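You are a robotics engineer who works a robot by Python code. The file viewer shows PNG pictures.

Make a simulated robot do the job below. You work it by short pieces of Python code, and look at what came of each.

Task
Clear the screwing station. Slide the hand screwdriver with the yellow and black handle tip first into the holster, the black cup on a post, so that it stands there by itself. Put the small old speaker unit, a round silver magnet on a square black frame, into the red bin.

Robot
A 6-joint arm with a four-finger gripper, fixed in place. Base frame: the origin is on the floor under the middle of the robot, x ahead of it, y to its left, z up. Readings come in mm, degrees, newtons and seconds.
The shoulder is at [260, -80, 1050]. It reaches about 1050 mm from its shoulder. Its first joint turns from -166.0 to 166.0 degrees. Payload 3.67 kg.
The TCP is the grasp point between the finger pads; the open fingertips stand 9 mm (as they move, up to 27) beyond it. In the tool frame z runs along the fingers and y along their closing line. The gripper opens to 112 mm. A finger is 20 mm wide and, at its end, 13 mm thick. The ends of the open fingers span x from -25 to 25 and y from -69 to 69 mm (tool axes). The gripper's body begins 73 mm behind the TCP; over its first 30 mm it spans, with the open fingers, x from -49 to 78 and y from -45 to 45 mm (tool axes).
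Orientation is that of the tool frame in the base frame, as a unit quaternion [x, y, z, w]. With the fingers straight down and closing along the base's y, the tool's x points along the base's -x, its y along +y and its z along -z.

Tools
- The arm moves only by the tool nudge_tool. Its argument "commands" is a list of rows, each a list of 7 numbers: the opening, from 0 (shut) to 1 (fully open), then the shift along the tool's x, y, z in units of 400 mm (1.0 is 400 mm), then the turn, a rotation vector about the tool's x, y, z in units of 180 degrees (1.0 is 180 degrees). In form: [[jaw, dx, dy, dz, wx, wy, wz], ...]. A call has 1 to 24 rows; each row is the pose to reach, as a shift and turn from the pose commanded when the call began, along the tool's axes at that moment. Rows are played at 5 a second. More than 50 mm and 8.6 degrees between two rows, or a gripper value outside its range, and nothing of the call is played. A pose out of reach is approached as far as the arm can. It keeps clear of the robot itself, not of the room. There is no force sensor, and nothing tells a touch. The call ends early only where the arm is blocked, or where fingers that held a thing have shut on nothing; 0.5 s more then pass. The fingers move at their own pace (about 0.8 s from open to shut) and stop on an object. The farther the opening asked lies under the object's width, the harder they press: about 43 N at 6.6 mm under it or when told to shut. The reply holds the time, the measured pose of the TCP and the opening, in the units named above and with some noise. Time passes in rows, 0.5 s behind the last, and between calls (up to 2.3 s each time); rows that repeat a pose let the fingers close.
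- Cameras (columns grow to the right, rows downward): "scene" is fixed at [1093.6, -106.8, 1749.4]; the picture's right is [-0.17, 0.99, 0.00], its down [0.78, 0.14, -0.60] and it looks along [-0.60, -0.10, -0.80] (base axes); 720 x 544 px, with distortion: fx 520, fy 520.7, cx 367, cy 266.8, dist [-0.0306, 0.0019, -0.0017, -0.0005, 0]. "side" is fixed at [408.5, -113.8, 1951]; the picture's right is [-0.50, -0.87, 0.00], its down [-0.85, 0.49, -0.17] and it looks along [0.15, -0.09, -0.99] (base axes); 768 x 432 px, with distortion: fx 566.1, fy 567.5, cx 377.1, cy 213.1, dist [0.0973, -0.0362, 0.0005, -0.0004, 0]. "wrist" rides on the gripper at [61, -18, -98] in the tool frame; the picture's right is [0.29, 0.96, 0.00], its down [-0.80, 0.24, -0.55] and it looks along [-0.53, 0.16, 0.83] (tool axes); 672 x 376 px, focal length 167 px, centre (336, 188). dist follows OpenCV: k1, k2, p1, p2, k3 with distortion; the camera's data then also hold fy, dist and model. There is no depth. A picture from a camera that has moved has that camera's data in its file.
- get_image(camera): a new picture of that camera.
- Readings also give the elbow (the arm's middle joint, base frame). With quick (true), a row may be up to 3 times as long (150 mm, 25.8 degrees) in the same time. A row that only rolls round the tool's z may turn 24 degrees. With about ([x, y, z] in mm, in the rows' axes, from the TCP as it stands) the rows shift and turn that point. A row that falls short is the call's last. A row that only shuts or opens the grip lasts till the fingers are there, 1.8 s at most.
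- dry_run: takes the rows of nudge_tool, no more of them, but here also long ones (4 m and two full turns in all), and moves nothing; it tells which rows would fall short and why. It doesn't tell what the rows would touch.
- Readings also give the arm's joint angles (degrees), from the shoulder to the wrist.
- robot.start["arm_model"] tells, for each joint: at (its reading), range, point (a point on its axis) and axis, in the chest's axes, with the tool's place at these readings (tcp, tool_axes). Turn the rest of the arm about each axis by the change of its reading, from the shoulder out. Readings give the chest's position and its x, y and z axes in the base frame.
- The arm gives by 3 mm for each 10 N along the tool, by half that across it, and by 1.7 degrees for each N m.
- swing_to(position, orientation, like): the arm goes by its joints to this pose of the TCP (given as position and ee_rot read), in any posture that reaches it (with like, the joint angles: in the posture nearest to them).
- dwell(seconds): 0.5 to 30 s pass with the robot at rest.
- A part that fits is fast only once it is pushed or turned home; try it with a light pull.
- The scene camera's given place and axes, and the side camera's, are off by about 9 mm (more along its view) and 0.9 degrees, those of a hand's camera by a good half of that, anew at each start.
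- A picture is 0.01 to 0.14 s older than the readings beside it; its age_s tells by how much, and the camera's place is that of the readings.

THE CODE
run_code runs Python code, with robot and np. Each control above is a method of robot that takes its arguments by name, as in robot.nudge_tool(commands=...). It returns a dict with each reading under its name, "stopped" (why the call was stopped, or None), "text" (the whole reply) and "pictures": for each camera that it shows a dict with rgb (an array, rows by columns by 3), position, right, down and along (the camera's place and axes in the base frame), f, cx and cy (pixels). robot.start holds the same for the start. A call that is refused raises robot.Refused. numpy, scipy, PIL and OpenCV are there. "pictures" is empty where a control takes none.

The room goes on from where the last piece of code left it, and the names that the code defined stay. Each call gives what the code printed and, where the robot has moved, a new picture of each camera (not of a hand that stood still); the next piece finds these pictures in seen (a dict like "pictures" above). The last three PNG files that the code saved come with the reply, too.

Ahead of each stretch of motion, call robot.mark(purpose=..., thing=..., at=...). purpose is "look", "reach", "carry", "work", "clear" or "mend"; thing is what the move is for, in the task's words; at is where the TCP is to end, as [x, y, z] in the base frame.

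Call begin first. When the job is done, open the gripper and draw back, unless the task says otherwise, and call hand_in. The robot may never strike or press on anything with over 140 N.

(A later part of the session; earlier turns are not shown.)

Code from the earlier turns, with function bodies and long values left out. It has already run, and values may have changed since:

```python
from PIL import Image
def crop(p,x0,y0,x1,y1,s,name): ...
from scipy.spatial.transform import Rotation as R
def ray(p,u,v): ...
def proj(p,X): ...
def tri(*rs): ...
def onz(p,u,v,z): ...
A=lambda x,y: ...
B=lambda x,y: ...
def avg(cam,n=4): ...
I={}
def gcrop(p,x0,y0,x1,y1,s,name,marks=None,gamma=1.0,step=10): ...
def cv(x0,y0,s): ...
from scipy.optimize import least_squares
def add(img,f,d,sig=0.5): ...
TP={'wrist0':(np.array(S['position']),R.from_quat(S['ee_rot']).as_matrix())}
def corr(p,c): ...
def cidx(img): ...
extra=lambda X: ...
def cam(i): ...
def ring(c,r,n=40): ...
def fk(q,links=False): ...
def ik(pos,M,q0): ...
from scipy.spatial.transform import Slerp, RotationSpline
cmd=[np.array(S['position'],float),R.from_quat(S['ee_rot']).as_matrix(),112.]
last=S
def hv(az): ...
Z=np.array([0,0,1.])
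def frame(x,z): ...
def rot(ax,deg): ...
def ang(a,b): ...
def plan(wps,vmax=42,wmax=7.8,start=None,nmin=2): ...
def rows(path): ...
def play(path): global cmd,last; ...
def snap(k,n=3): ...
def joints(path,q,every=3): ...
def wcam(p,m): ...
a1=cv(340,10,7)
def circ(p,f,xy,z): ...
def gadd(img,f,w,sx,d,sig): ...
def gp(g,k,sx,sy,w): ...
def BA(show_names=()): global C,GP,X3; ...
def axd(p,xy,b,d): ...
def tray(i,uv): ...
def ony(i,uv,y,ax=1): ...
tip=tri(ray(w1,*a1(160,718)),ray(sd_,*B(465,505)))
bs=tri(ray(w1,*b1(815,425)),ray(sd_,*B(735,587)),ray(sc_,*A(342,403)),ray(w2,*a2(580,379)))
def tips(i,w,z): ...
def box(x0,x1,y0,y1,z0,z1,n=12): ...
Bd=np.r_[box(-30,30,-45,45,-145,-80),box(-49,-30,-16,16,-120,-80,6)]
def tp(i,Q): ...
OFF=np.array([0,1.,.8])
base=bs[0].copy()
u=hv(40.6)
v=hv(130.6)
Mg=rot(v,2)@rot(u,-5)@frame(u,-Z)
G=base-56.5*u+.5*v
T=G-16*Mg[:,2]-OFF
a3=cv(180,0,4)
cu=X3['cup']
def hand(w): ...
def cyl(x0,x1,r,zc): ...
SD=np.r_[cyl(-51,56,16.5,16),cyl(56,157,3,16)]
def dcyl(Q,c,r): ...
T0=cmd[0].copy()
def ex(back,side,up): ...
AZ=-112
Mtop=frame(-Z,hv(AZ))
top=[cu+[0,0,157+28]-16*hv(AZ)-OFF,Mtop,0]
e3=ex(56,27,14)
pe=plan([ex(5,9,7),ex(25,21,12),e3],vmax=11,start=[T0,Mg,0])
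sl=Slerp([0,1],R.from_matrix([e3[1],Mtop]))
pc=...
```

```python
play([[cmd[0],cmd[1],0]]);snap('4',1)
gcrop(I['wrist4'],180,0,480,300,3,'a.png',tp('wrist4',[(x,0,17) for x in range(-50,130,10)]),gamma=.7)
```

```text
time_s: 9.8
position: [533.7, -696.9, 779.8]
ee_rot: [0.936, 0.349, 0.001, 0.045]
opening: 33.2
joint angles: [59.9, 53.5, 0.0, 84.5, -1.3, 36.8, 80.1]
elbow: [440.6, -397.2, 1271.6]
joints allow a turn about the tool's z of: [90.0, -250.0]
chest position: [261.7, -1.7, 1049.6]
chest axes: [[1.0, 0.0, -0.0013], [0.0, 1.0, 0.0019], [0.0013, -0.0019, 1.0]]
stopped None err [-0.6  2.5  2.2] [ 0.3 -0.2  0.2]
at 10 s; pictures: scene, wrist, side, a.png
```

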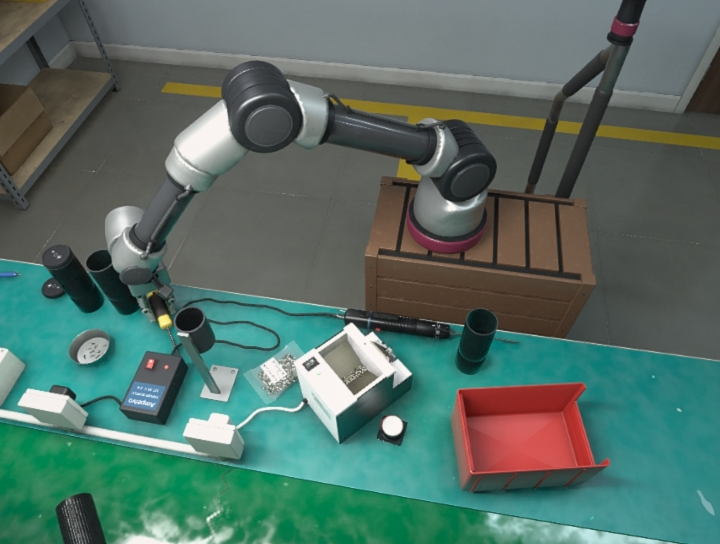

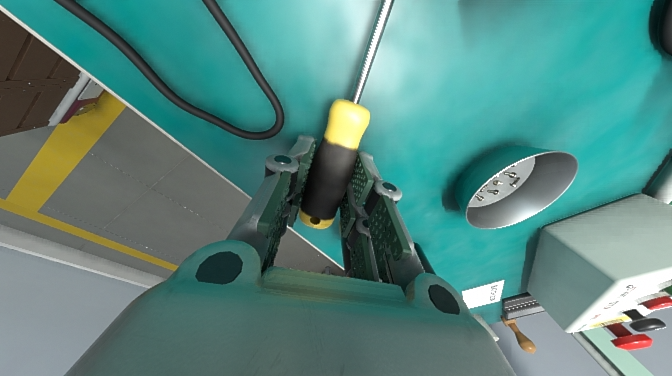

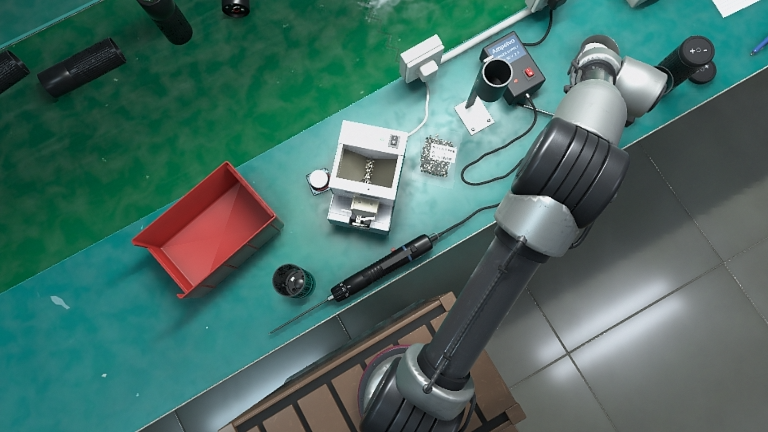

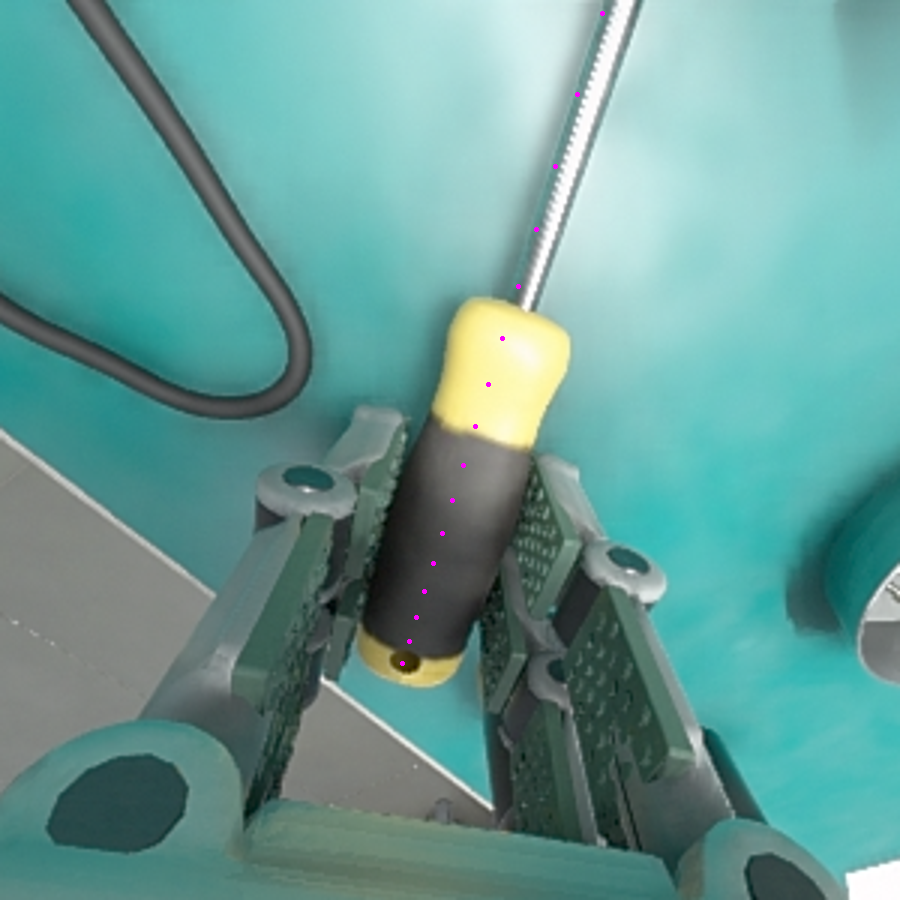

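```python
robot.mark(purpose='carry',thing='hand screwdriver, tip first into the holster',at=[681,-490,1020])
play(pe);snap('5',2)
gcrop(I['wrist5'],180,0,480,300,3,'a.png',tp('wrist5',[(x,0,17) for x in range(-50,130,10)]),gamma=.7)
gcrop(I['scene5'],80,220,220,370,7,'b.png',gamma=.7)
gcrop(I['side5'],490,60,610,160,8,'c.png',gamma=.7)
```

```text
time_s: 11.9
position: [476.0, -713.0, 793.6]
ee_rot: [0.958, 0.277, -0.043, 0.06]
opening: 33.2
joint angles: [63.2, 50.9, 0.0, 89.4, -10.9, 34.1, 93.2]
elbow: [417.4, -396.6, 1285.4]
joints allow a turn about the tool's z of: [80.0, -260.0]
chest position: [261.8, -2.0, 1049.6]
chest axes: [[1.0, 0.0, -0.0014], [0.0, 1.0, 0.0022], [0.0014, -0.0022, 1.0]]
stopped None err [0.4 1.6 2.1] [-0.2 -0.2  0. ]
at 12 s; pictures: scene, wrist, side, a.png, b.png, c.png
```

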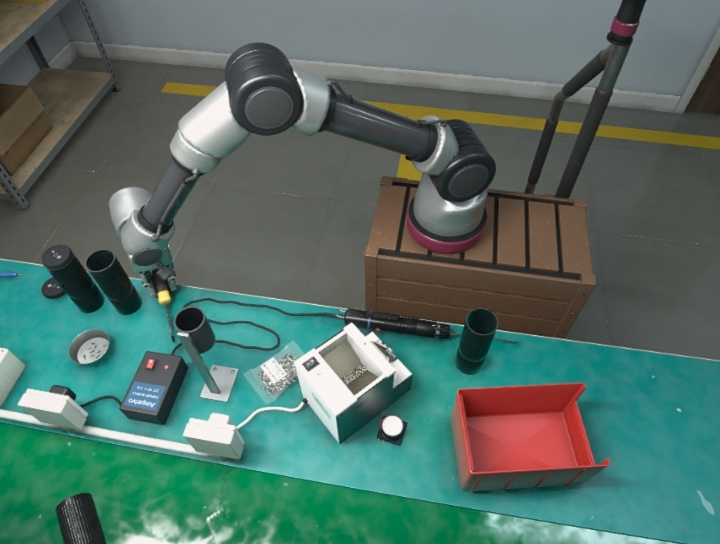

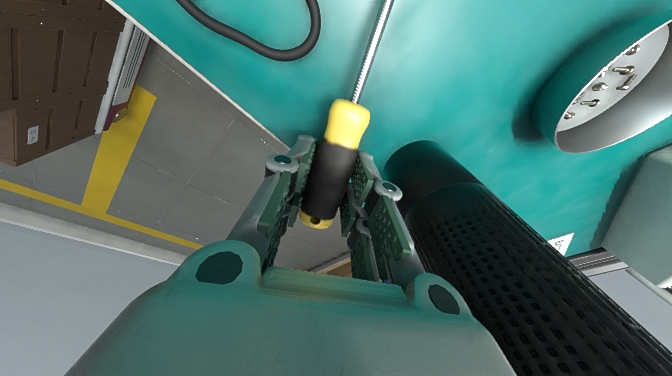

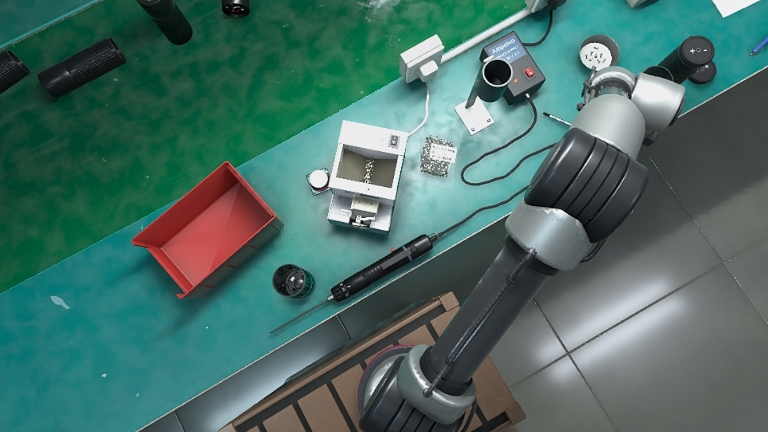

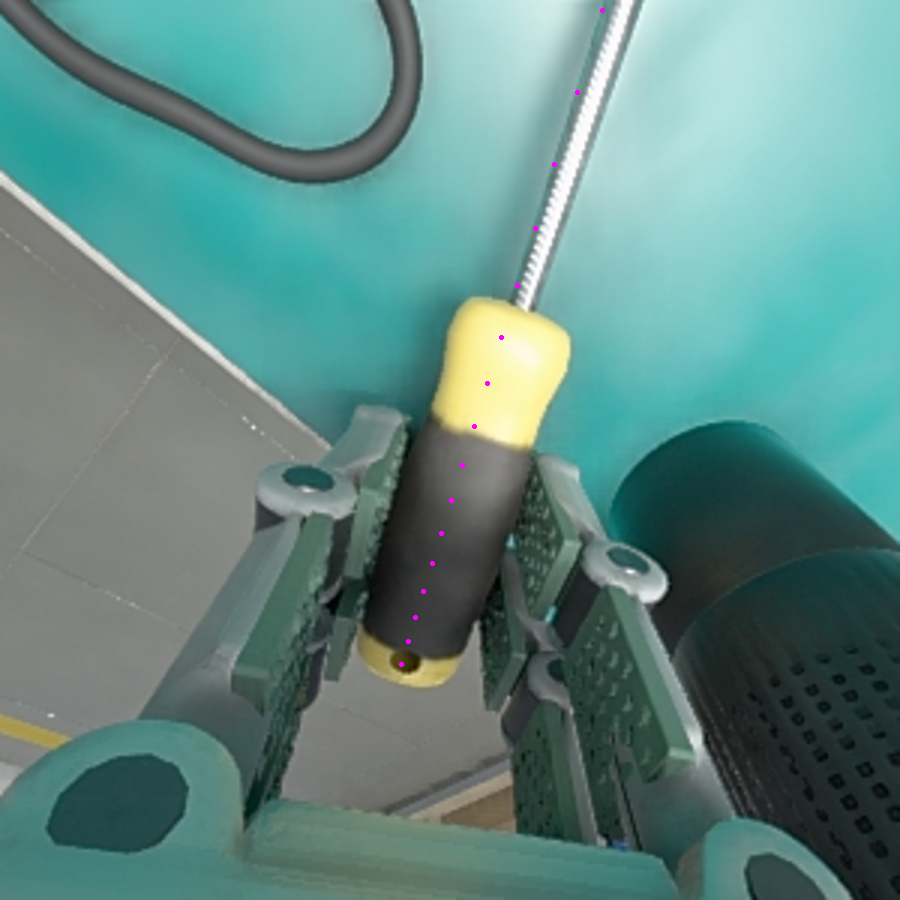

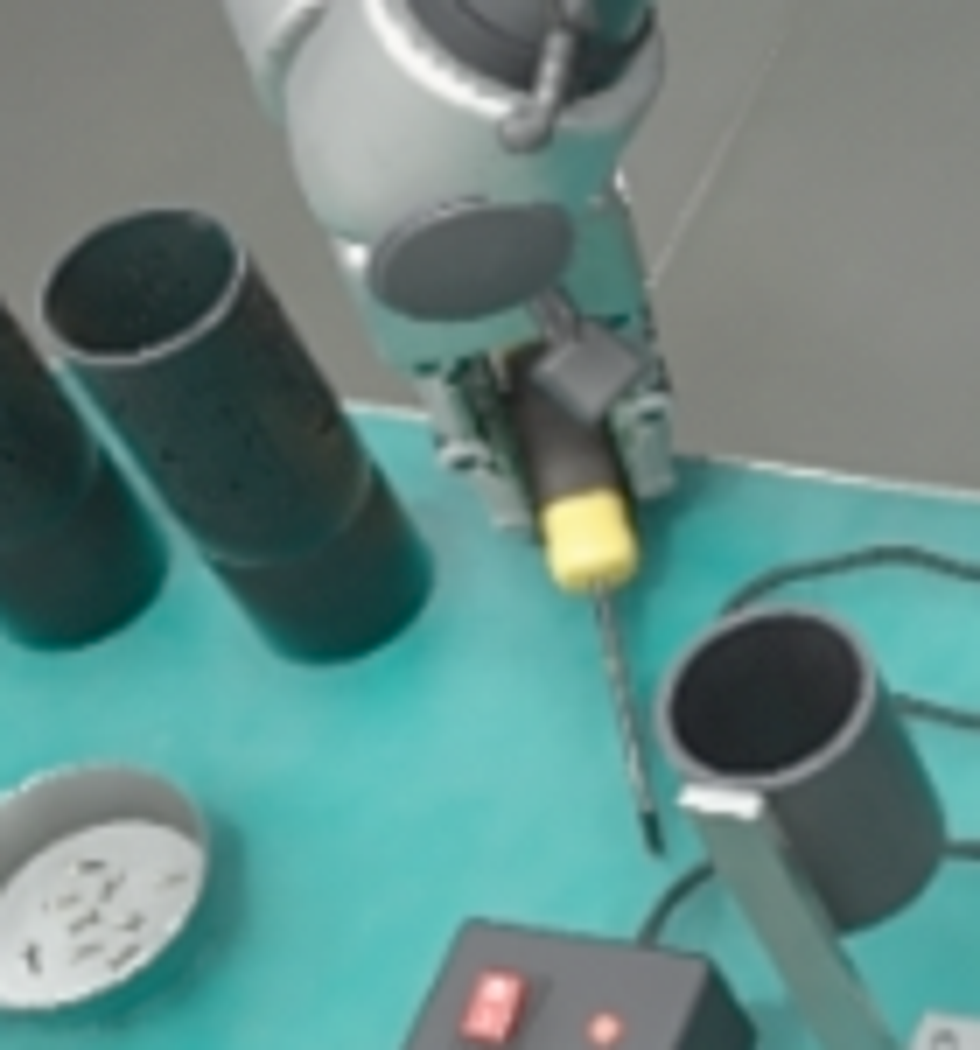

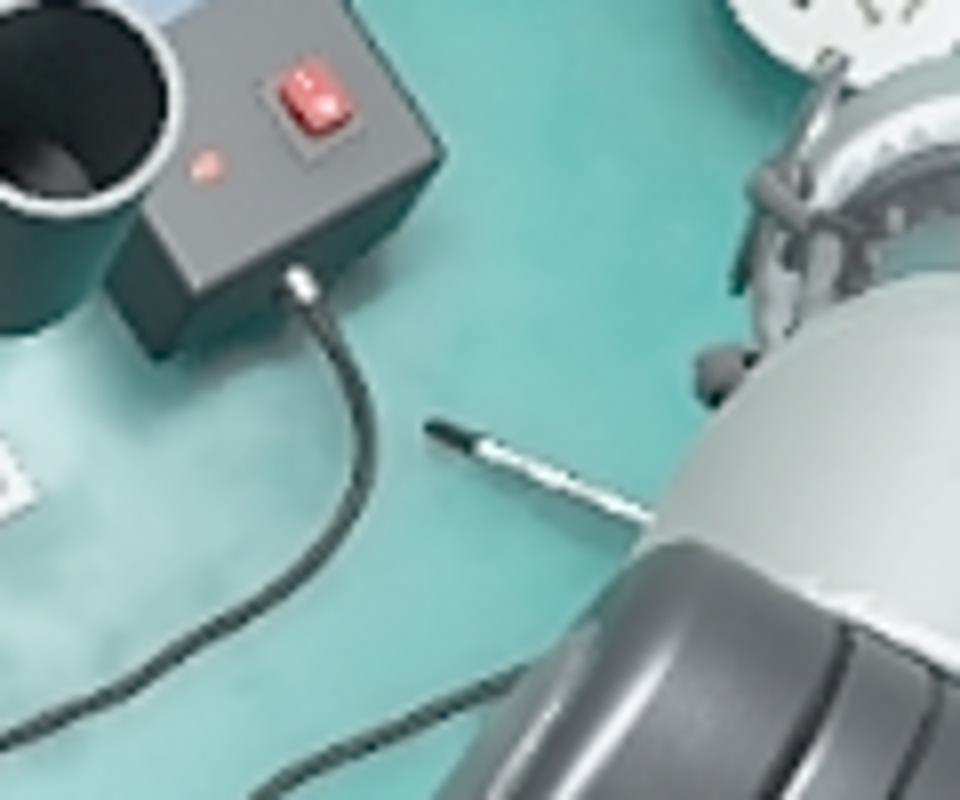

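```python
def intool(i,X): return TP[i][1].T@(X-TP[i][0])
t5=tri(ray(cam('scene5'),*cv(80,220,7)(659,857)),ray(cam('side5'),*cv(490,60,8)(423,426)));print(t5,intool('scene5',t5[0]))
print('base',intool('scene4',bs[0]),'tip',intool('scene4',tip[0]))
OFF=np.array([-.2,1.7,1.8])
TIP=np.array([157,2.5,19.]);HC=np.array([0,1.8,17.5])
def upright(az):
    ax=TIP-HC;ax/=np.linalg.norm(ax)
    return frame(-Z,hv(az))@np.c_[ax,np.cross([0,0,1],ax)/np.linalg.norm(np.cross([0,0,1],ax)),np.cross(ax,np.cross([0,0,1],ax)/np.linalg.norm(np.cross([0,0,1],ax)))].T
Mtop=upright(AZ)
top=[cu+[0,0,28]-Mtop@TIP-OFF,Mtop,0]
sl=Slerp([0,1],R.from_matrix([cmd[1],Mtop]))
pc=plan([[cmd[0]+[0,4,70],cmd[1],0],[np.array([515,-660,1015.]),sl(.25).as_matrix(),0],[np.array([600,-570,1155.]),sl(.72).as_matrix(),0],top],vmax=36,wmax=7)
cl=np.array([[dcyl(p+OFF+hand(33)@m.T,X3['t1'],31),dcyl(p+OFF+SD@m.T,cu,28)] for p,m,o in pc]).min(0);print(cl,len(pc))
dr=robot.dry_run(commands=rows(pc))['text'];print(dr)
if cl.min()>17 and 'every row' in dr:
    play(pc);snap('6')
    ax=[HC+(TIP-HC)*k for k in np.linspace(-.3,1,8)]
    print(tp('scene6',TIP),tp('side6',TIP))
    gcrop(I['scene6'],110,170,260,370,5,'a.png',tp('scene6',ax),gamma=.7)
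    gcrop(I['side6'],450,0,570,120,8,'b.png',tp('side6',ax),gamma=.7)
    gcrop(I['wrist6'],180,0,480,300,3,'c.png',tp('wrist6',ax),gamma=.7)
```

```text
(array([ 609.4, -634.7,  752.5]), [0.2, 0.2]) [158.3   2.1  23.2]
base [56.1  1.9 21.2] tip [157.3   2.2  22. ]
[21.2 23.1] 18
every row is in reach
time_s: 15.9
position: [680.1, -489.7, 1173.3]
ee_rot: [0.59, 0.396, -0.585, 0.392]
opening: 32.6
joint angles: [20.1, 26.7, 0.0, 116.1, -88.2, 90.8, 142.8]
elbow: [470.1, -161.5, 1409.8]
joints allow a turn about the tool's z of: [30.0, -310.0]
chest position: [262.2, -1.9, 1048.7]
chest axes: [[1.0, -0.0001, -0.0016], [0.0001, 1.0, 0.001], [0.0016, -0.001, 1.0]]
stopped None err [-0.3  0.   2.2] [-0.1 -0.2 -0.3]
[[183.5 310. ]] [[501.4  64.4]]
at 16 s; pictures: scene, wrist, side, a.png, b.png, c.png
```

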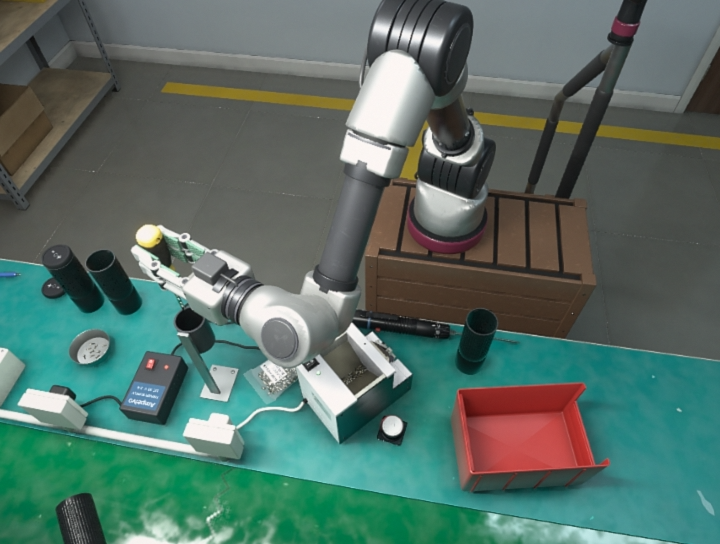

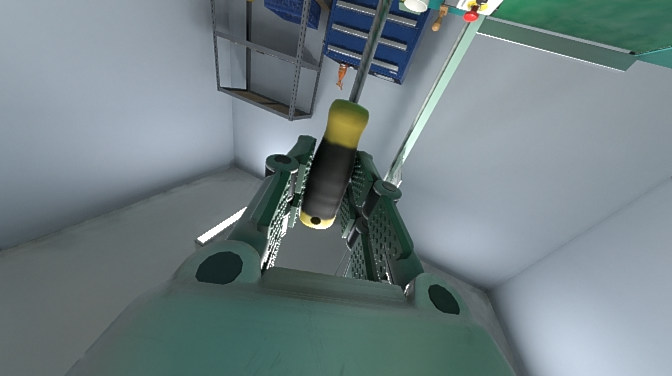

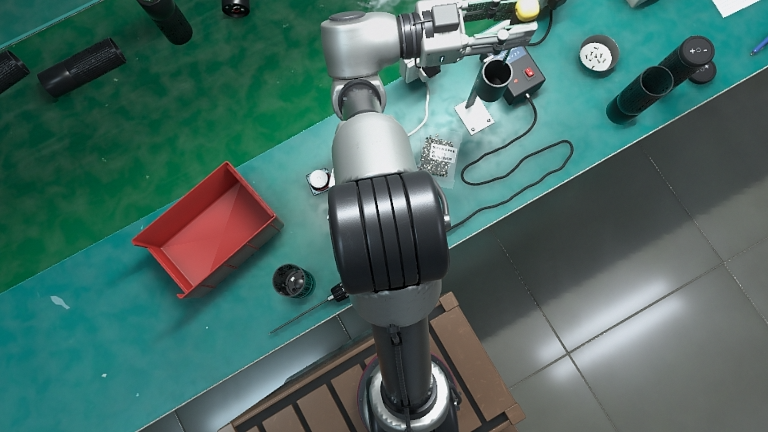

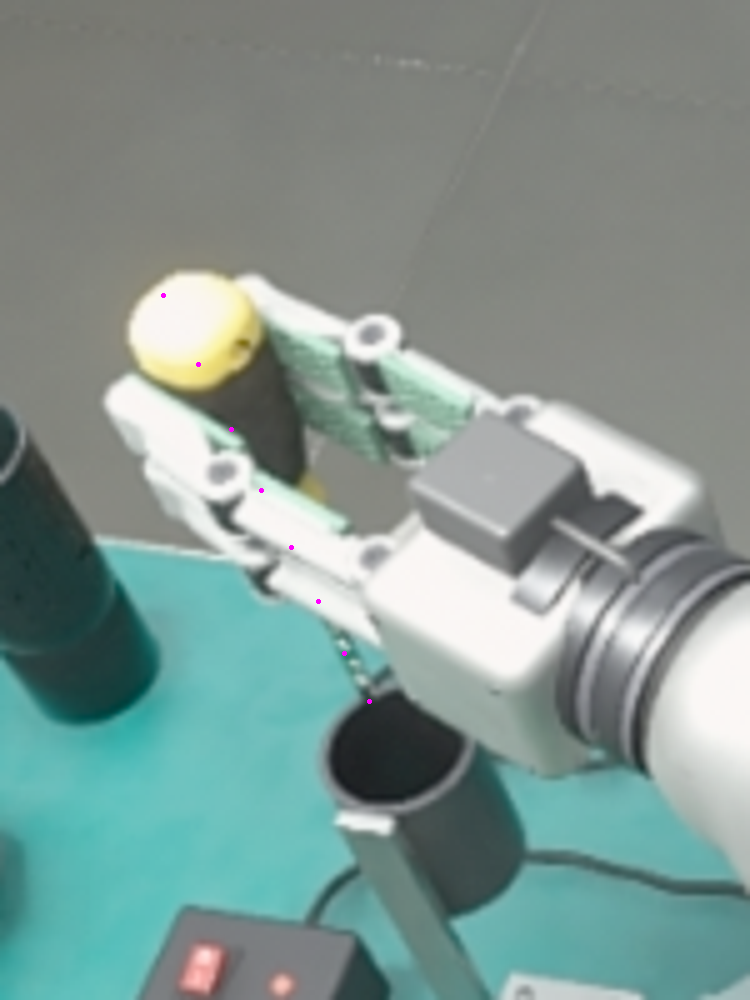

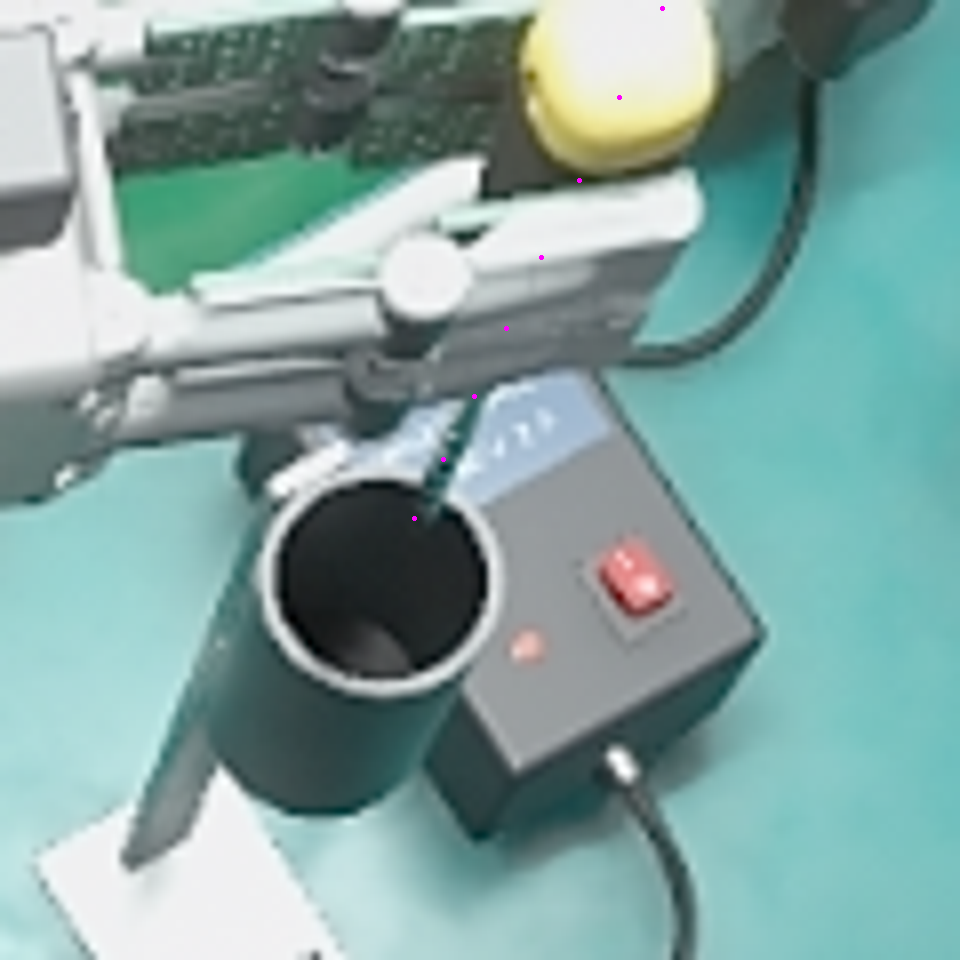

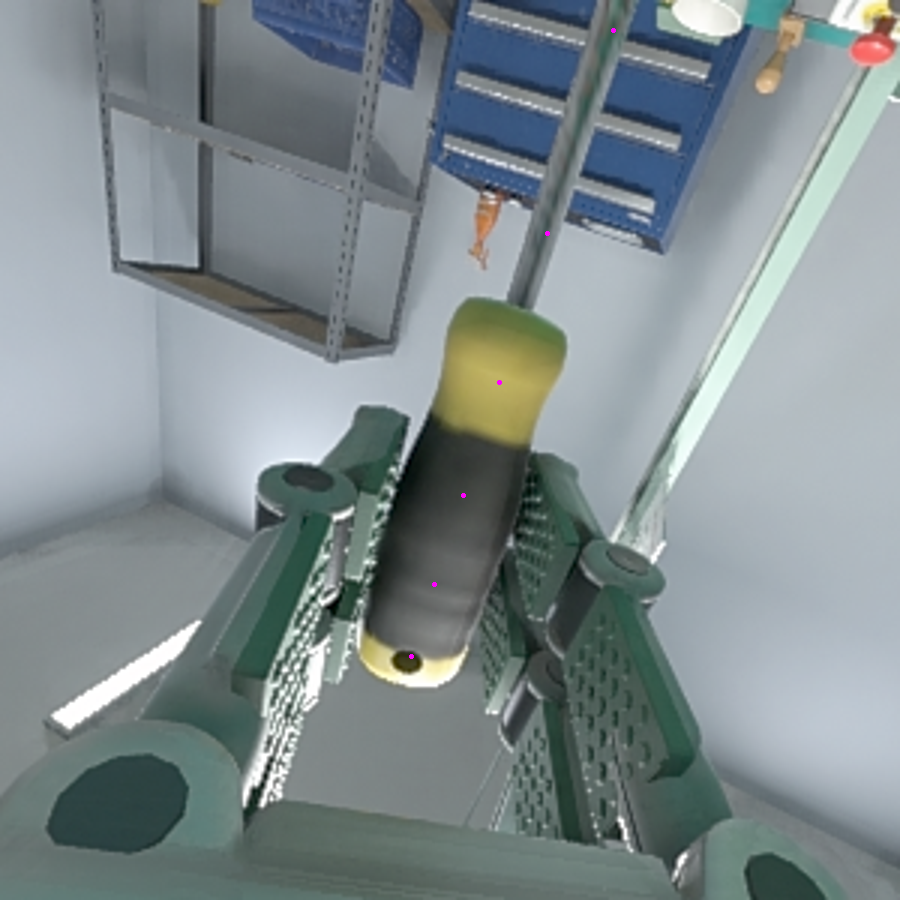

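```python
axc=[cu+[0,0,h] for h in (0,20,40,60,80,180,200,215,230)]
gcrop(I['scene6'],165,285,215,340,18,'a.png',proj(cam('scene6'),np.r_[axc,ring(cu,25.5,16)]),gamma=.55)
gcrop(I['side6'],475,40,525,95,18,'b.png',proj(cam('side6'),np.r_[axc,ring(cu,25.5,16)]),gamma=.55)
gcrop(I['scene6'],125,215,175,265,12,'c1.png',proj(cam('scene6'),axc))
gcrop(I['side6'],500,0,550,50,12,'c2.png',proj(cam('side6'),axc))
im=Image.new('RGB',(1200,600));im.paste(Image.open('c1.png'),(0,0));im.paste(Image.open('c2.png'),(600,0))
import os;os.remove('c1.png');os.remove('c2.png');im.save('c.png')
```

```text
at 16 s; pictures: a.png, b.png, c.png
```

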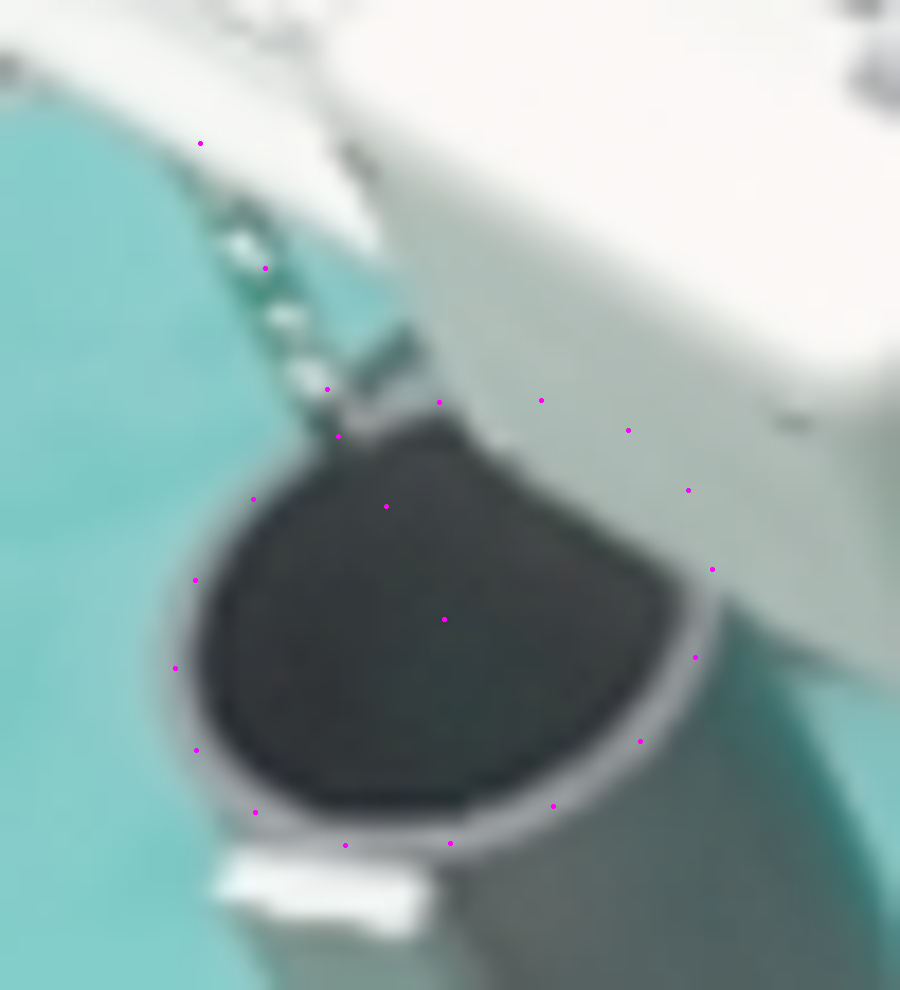

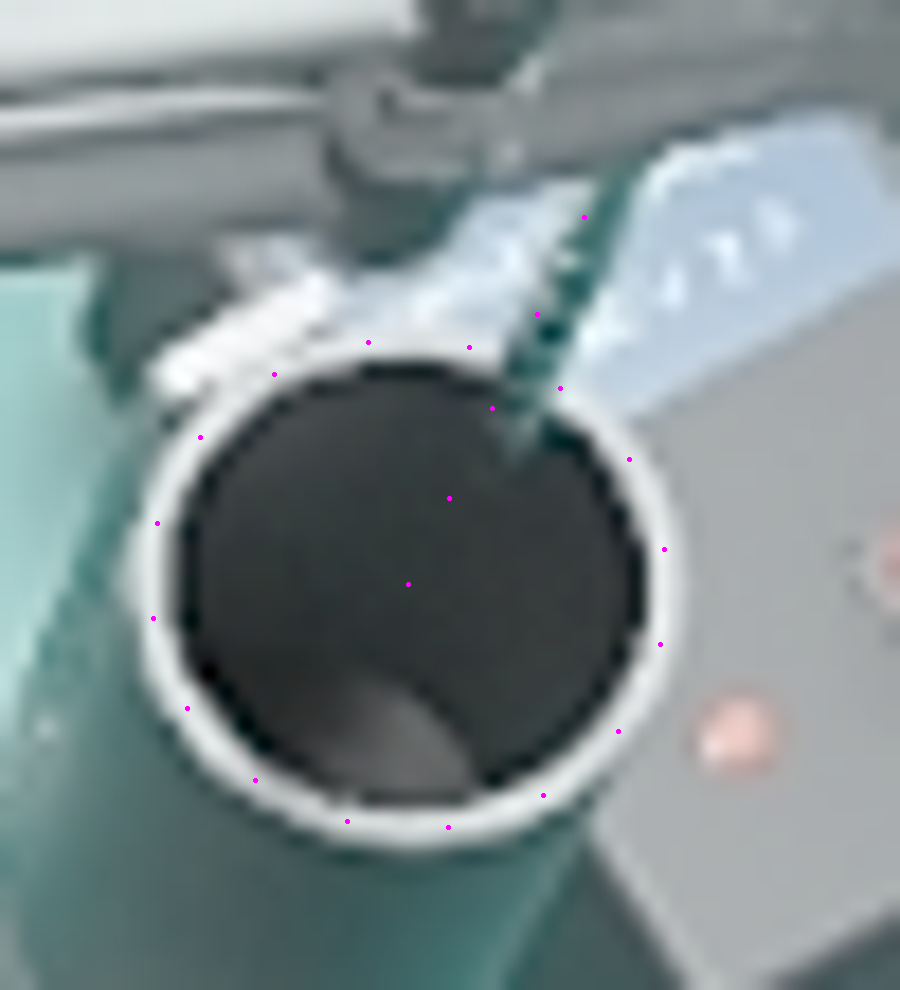

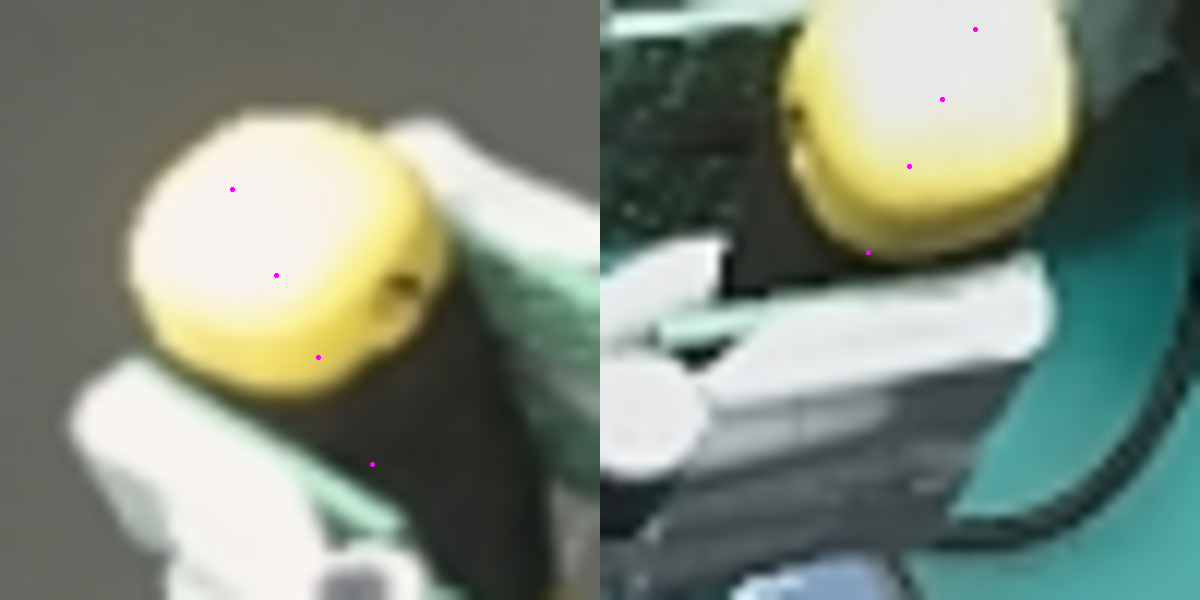

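```python
sc6,sd6=cam('scene6'),cam('side6')
fa=cv(165,285,18);fb=cv(475,40,18)
bt=tri(ray(sc6,*cv(125,215,12)(288,250)),ray(sd6,*cv(500,0,12)(329,100)));print('butt',bt,bt[0]-cu,intool('scene6',bt[0]))
rs=[ray(sc6,*fa(*k)) for k in [(222,205),(268,300),(328,425)]]+[ray(sd6,*fb(*k)) for k in [(617,185),(575,275),(535,370),(515,430)]]
rs+=[ray(sc6,*cv(125,215,12)(288,250)),ray(sd6,*cv(500,0,12)(329,100))]
def lr(x):
    b=cu+[x[0],x[1],28];d=np.array([x[2]-x[0],x[3]-x[1],190.]);d/=np.linalg.norm(d)
    return [(o-b)@np.cross(d,r)/np.linalg.norm(np.cross(d,r)) for o,r in rs]
s=least_squares(lr,np.zeros(4));print(s.x,s.fun)
tipw=cu+[s.x[0],s.x[1],28];btw=cu+[s.x[2],s.x[3],218]
print(intool('scene6',tipw),intool('scene6',btw))
print(circ(sd6,fb,[(155,580),(668,585),(410,826),(400,342),(230,760),(590,755),(630,460)],cu[2]))
print(circ(sc6,fa,[(175,665),(400,842),(705,600),(250,500),(635,740),(240,795)],cu[2]))
print(circ(cam('wrist1'),a1,[(365,320),(402,360),(390,408),(348,428),(340,330)],cu[2]-72),cu)
```

```text
butt (array([ 674.7, -501.9, 1206.8]), [0.4, 0.4]) [ -0.6   3.1 219.1] [-33.6  -0.4  13. ]
[-1.1 -3.  -0.3  2.9] [ 0.1  0.  -0.1 -0.   0.2  0.2 -0.3 -0.  -0.1]
[157.4   1.6  20.6] [-32.5  -0.1  13. ]
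(array([ 675.3, -505. ,  987.7]), np.float64(25.308611065237105), array([-0.2,  0.2, -0.1, -0.1,  0.4, -0.3,  0.1]))
(array([ 674.9, -505.3,  987.7]), np.float64(25.245731125875995), array([ 0.1, -0.1, -0.1, -0. ,  0.2, -0.1]))
(array([ 675.4, -505.6,  915.7]), np.float64(9.297899921932295), array([ 0. , -0.2,  0.3, -0.1,  0.1])) [ 675.3 -504.9  987.7]
at 16 s; pictures: none, as the robot has not moved
```

```python
cc=np.array([675.2,-505.2,cu[2]])
d=btw-tipw;d/=np.linalg.norm(d)
Rc=rot(np.cross(d,Z),np.degrees(np.arccos(d@Z)))
TIP=intool('scene6',tipw);BUT=intool('scene6',btw)
Mi=Rc@cmd[1]
tipc=cmd[0]+cmd[1]@TIP+(cc+[0,0,28]-tipw)   # commanded-frame tip, centred, 28 above rim
def ins(h,o=0): return [tipc+[0,0,h-28]-Mi@TIP,Mi,o]
play(plan([ins(5),ins(-58)],vmax=16));snap('7')
ax=[BUT+(TIP-BUT)*k for k in np.linspace(0,1,8)]
print('tip',TP['scene7'][0]+TP['scene7'][1]@TIP-cc,'butt',TP['scene7'][0]+TP['scene7'][1]@BUT-cc)
axc=[cc+[0,0,h] for h in (-58,-20,0,20,40,132)]
gcrop(I['scene7'],135,245,225,360,9,'a.png',proj(cam('scene7'),axc),gamma=.7)
gcrop(I['side7'],460,10,550,110,10,'b.png',proj(cam('side7'),axc),gamma=.7)
gcrop(I['wrist7'],180,0,480,300,3,'c.png',tp('wrist7',ax),gamma=.7)
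```

```text
time_s: 17.8
position: [680.2, -491.1, 1087.0]
ee_rot: [0.596, 0.407, -0.577, 0.383]
opening: 32.6
joint angles: [20.2, 33.7, 0.0, 118.2, -87.2, 88.8, 151.3]
elbow: [512.3, -173.9, 1381.8]
joints allow a turn about the tool's z of: [20.0, -320.0]
chest position: [262.2, -1.9, 1048.7]
chest axes: [[1.0, 0.0, -0.0016], [0.0, 1.0, 0.0011], [0.0016, -0.0011, 1.0]]
stopped None err [-0.5  0.8  1.4] [ 0.1  0.  -0.1]
tip [ -0.7   1.3 -58.8] butt [ -0.1   0.7 131.3]
at 18 s; pictures: scene, wrist, side, a.png, b.png, c.png
```

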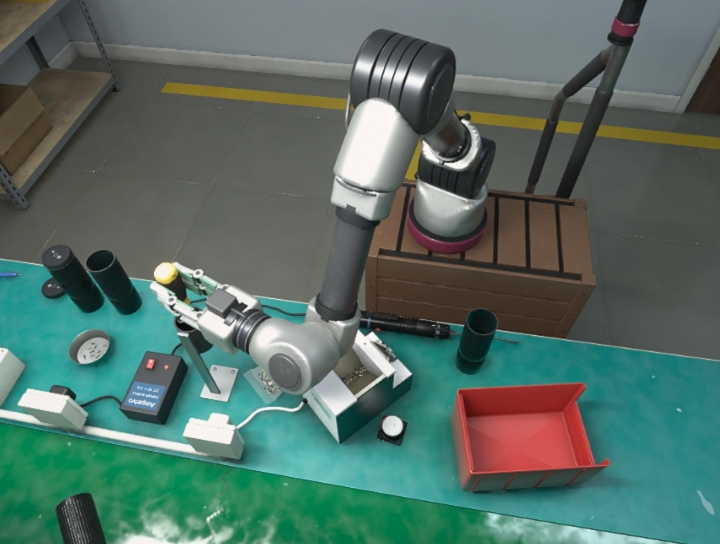

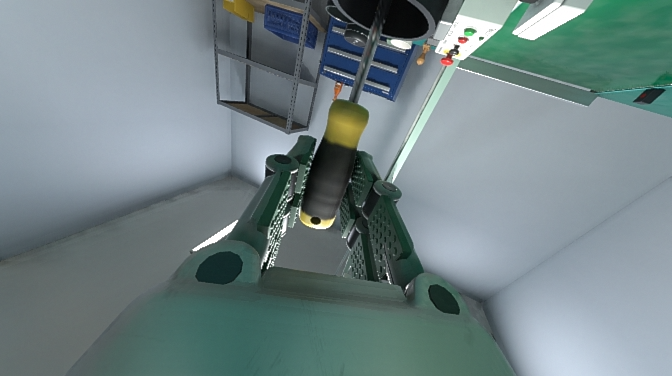

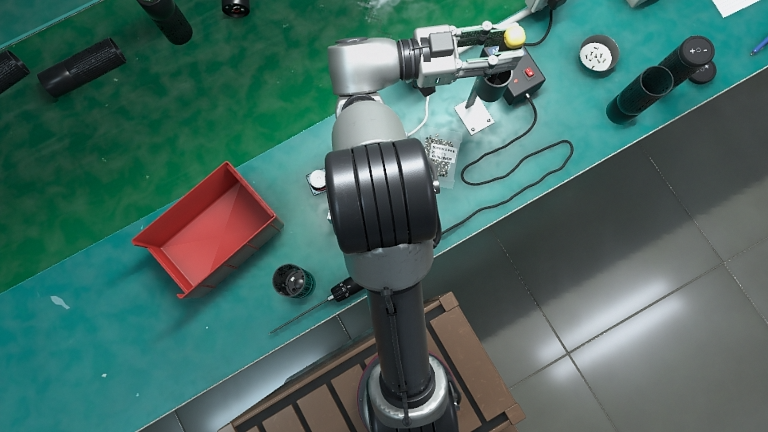

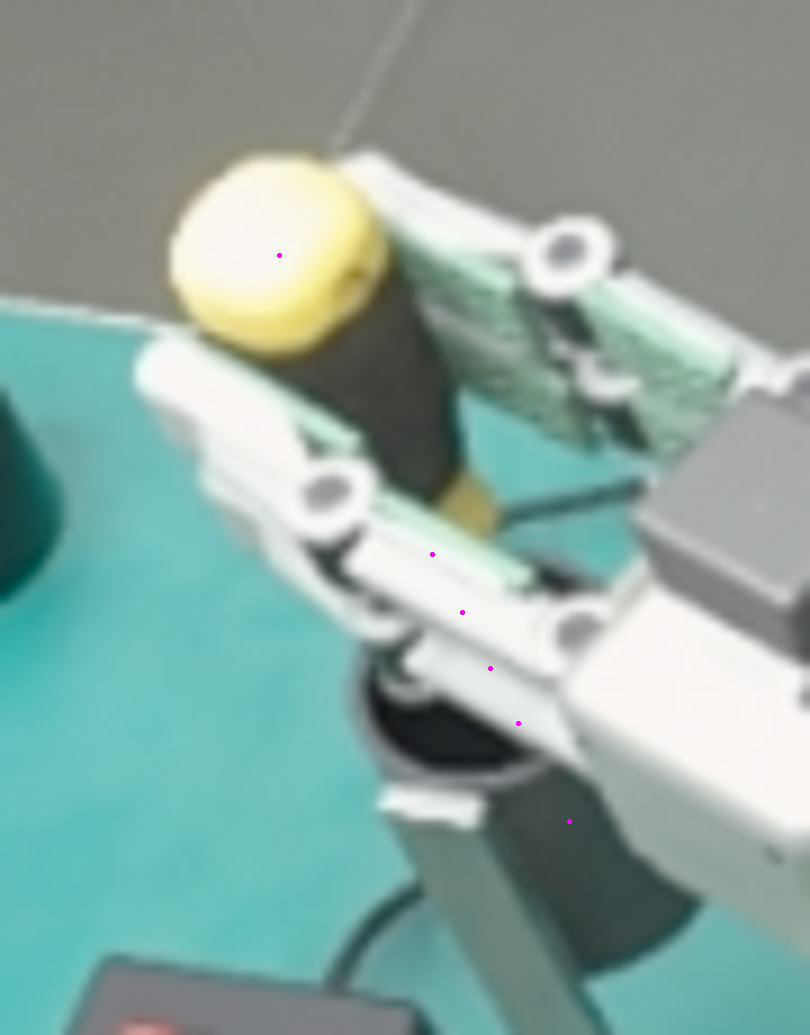

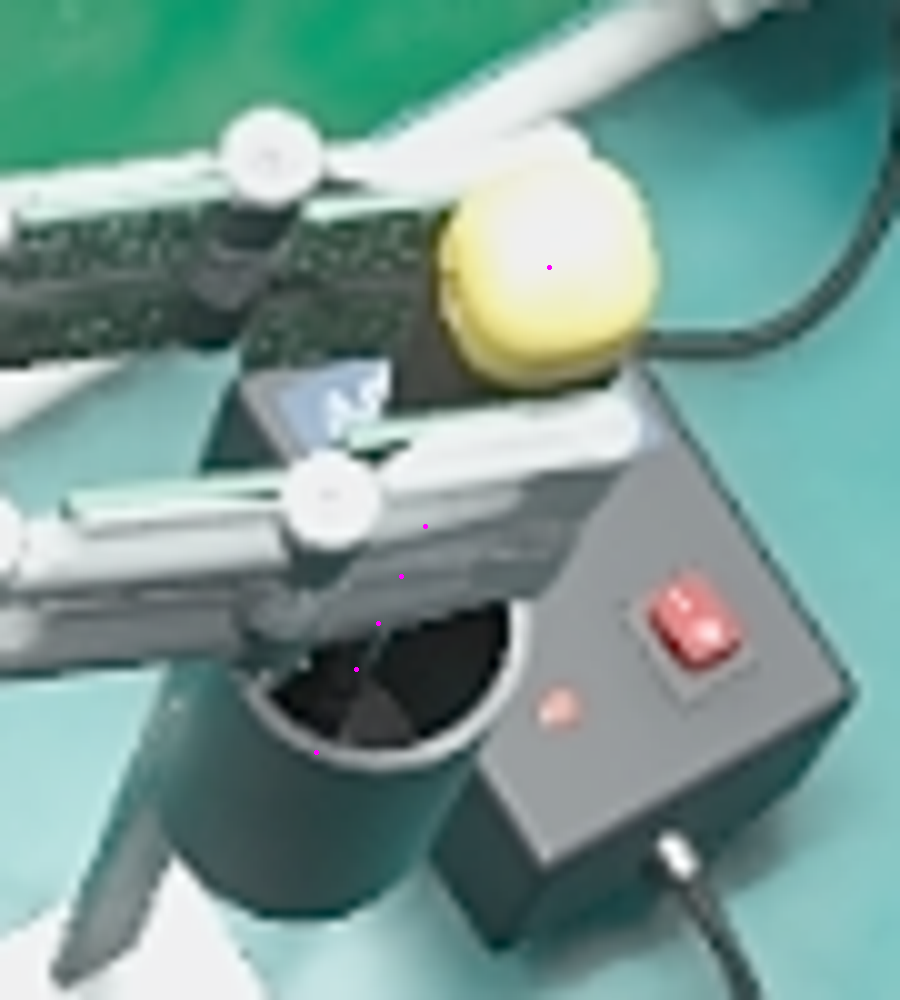

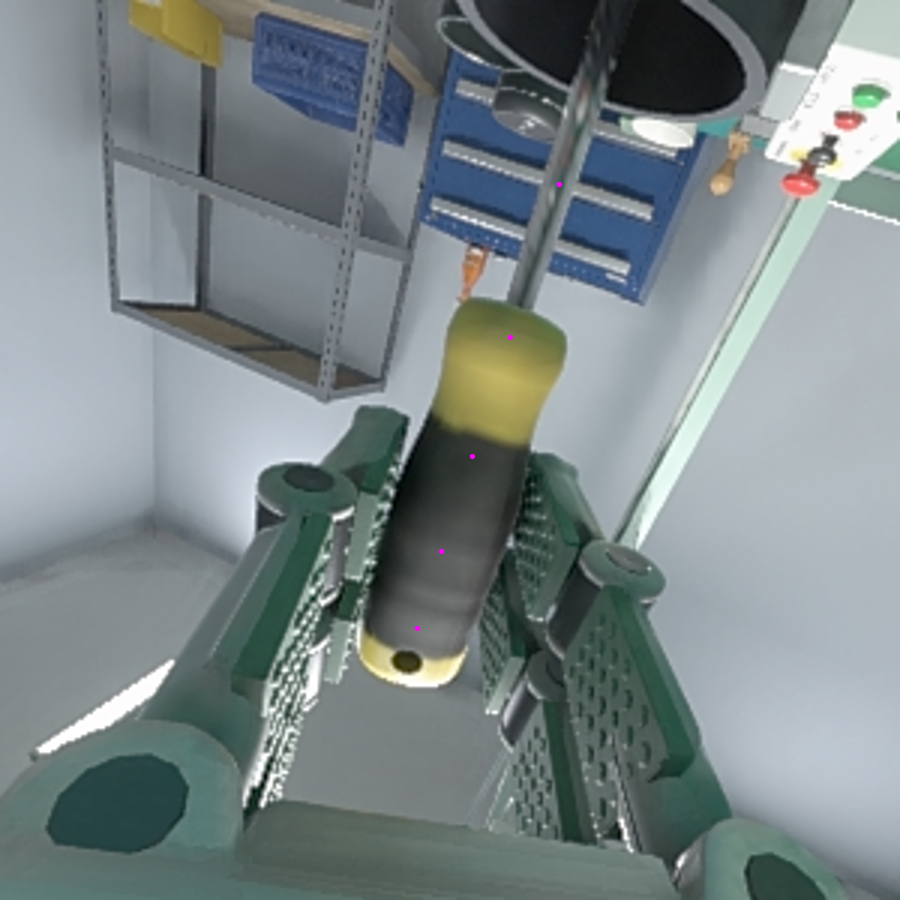

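```python
play(plan([ins(-126)],vmax=11));snap('8')
print('tip',TP['scene8'][0]+TP['scene8'][1]@TIP-cc)
axc=[cc+[0,0,h] for h in (-126,64)]
gcrop(I['scene8'],140,270,230,385,8,'a.png',proj(cam('scene8'),axc),gamma=.7)
gcrop(I['side8'],450,30,540,130,9,'b.png',proj(cam('side8'),axc),gamma=.7)
gcrop(I['wrist8'],180,0,480,300,3,'c.png',tp('wrist8',ax),gamma=.7)
```

```text
time_s: 20.0
position: [680.2, -490.3, 1019.2]
ee_rot: [0.597, 0.407, -0.577, 0.382]
opening: 32.6
joint angles: [20.3, 40.7, 0.0, 118.6, -87.4, 88.4, 158.7]
elbow: [547.5, -185.9, 1344.9]
joints allow a turn about the tool's z of: [10.0, -330.0]
chest position: [262.2, -1.9, 1048.7]
chest axes: [[1.0, 0.0, -0.0017], [0.0, 1.0, 0.0011], [0.0017, -0.0011, 1.0]]
stopped None err [-0.5  1.6  1.6] [ 0.2 -0.  -0.2]
tip [  -0.7    2.4 -126.7]
at 20 s; pictures: scene, wrist, side, a.png, b.png, c.png
```

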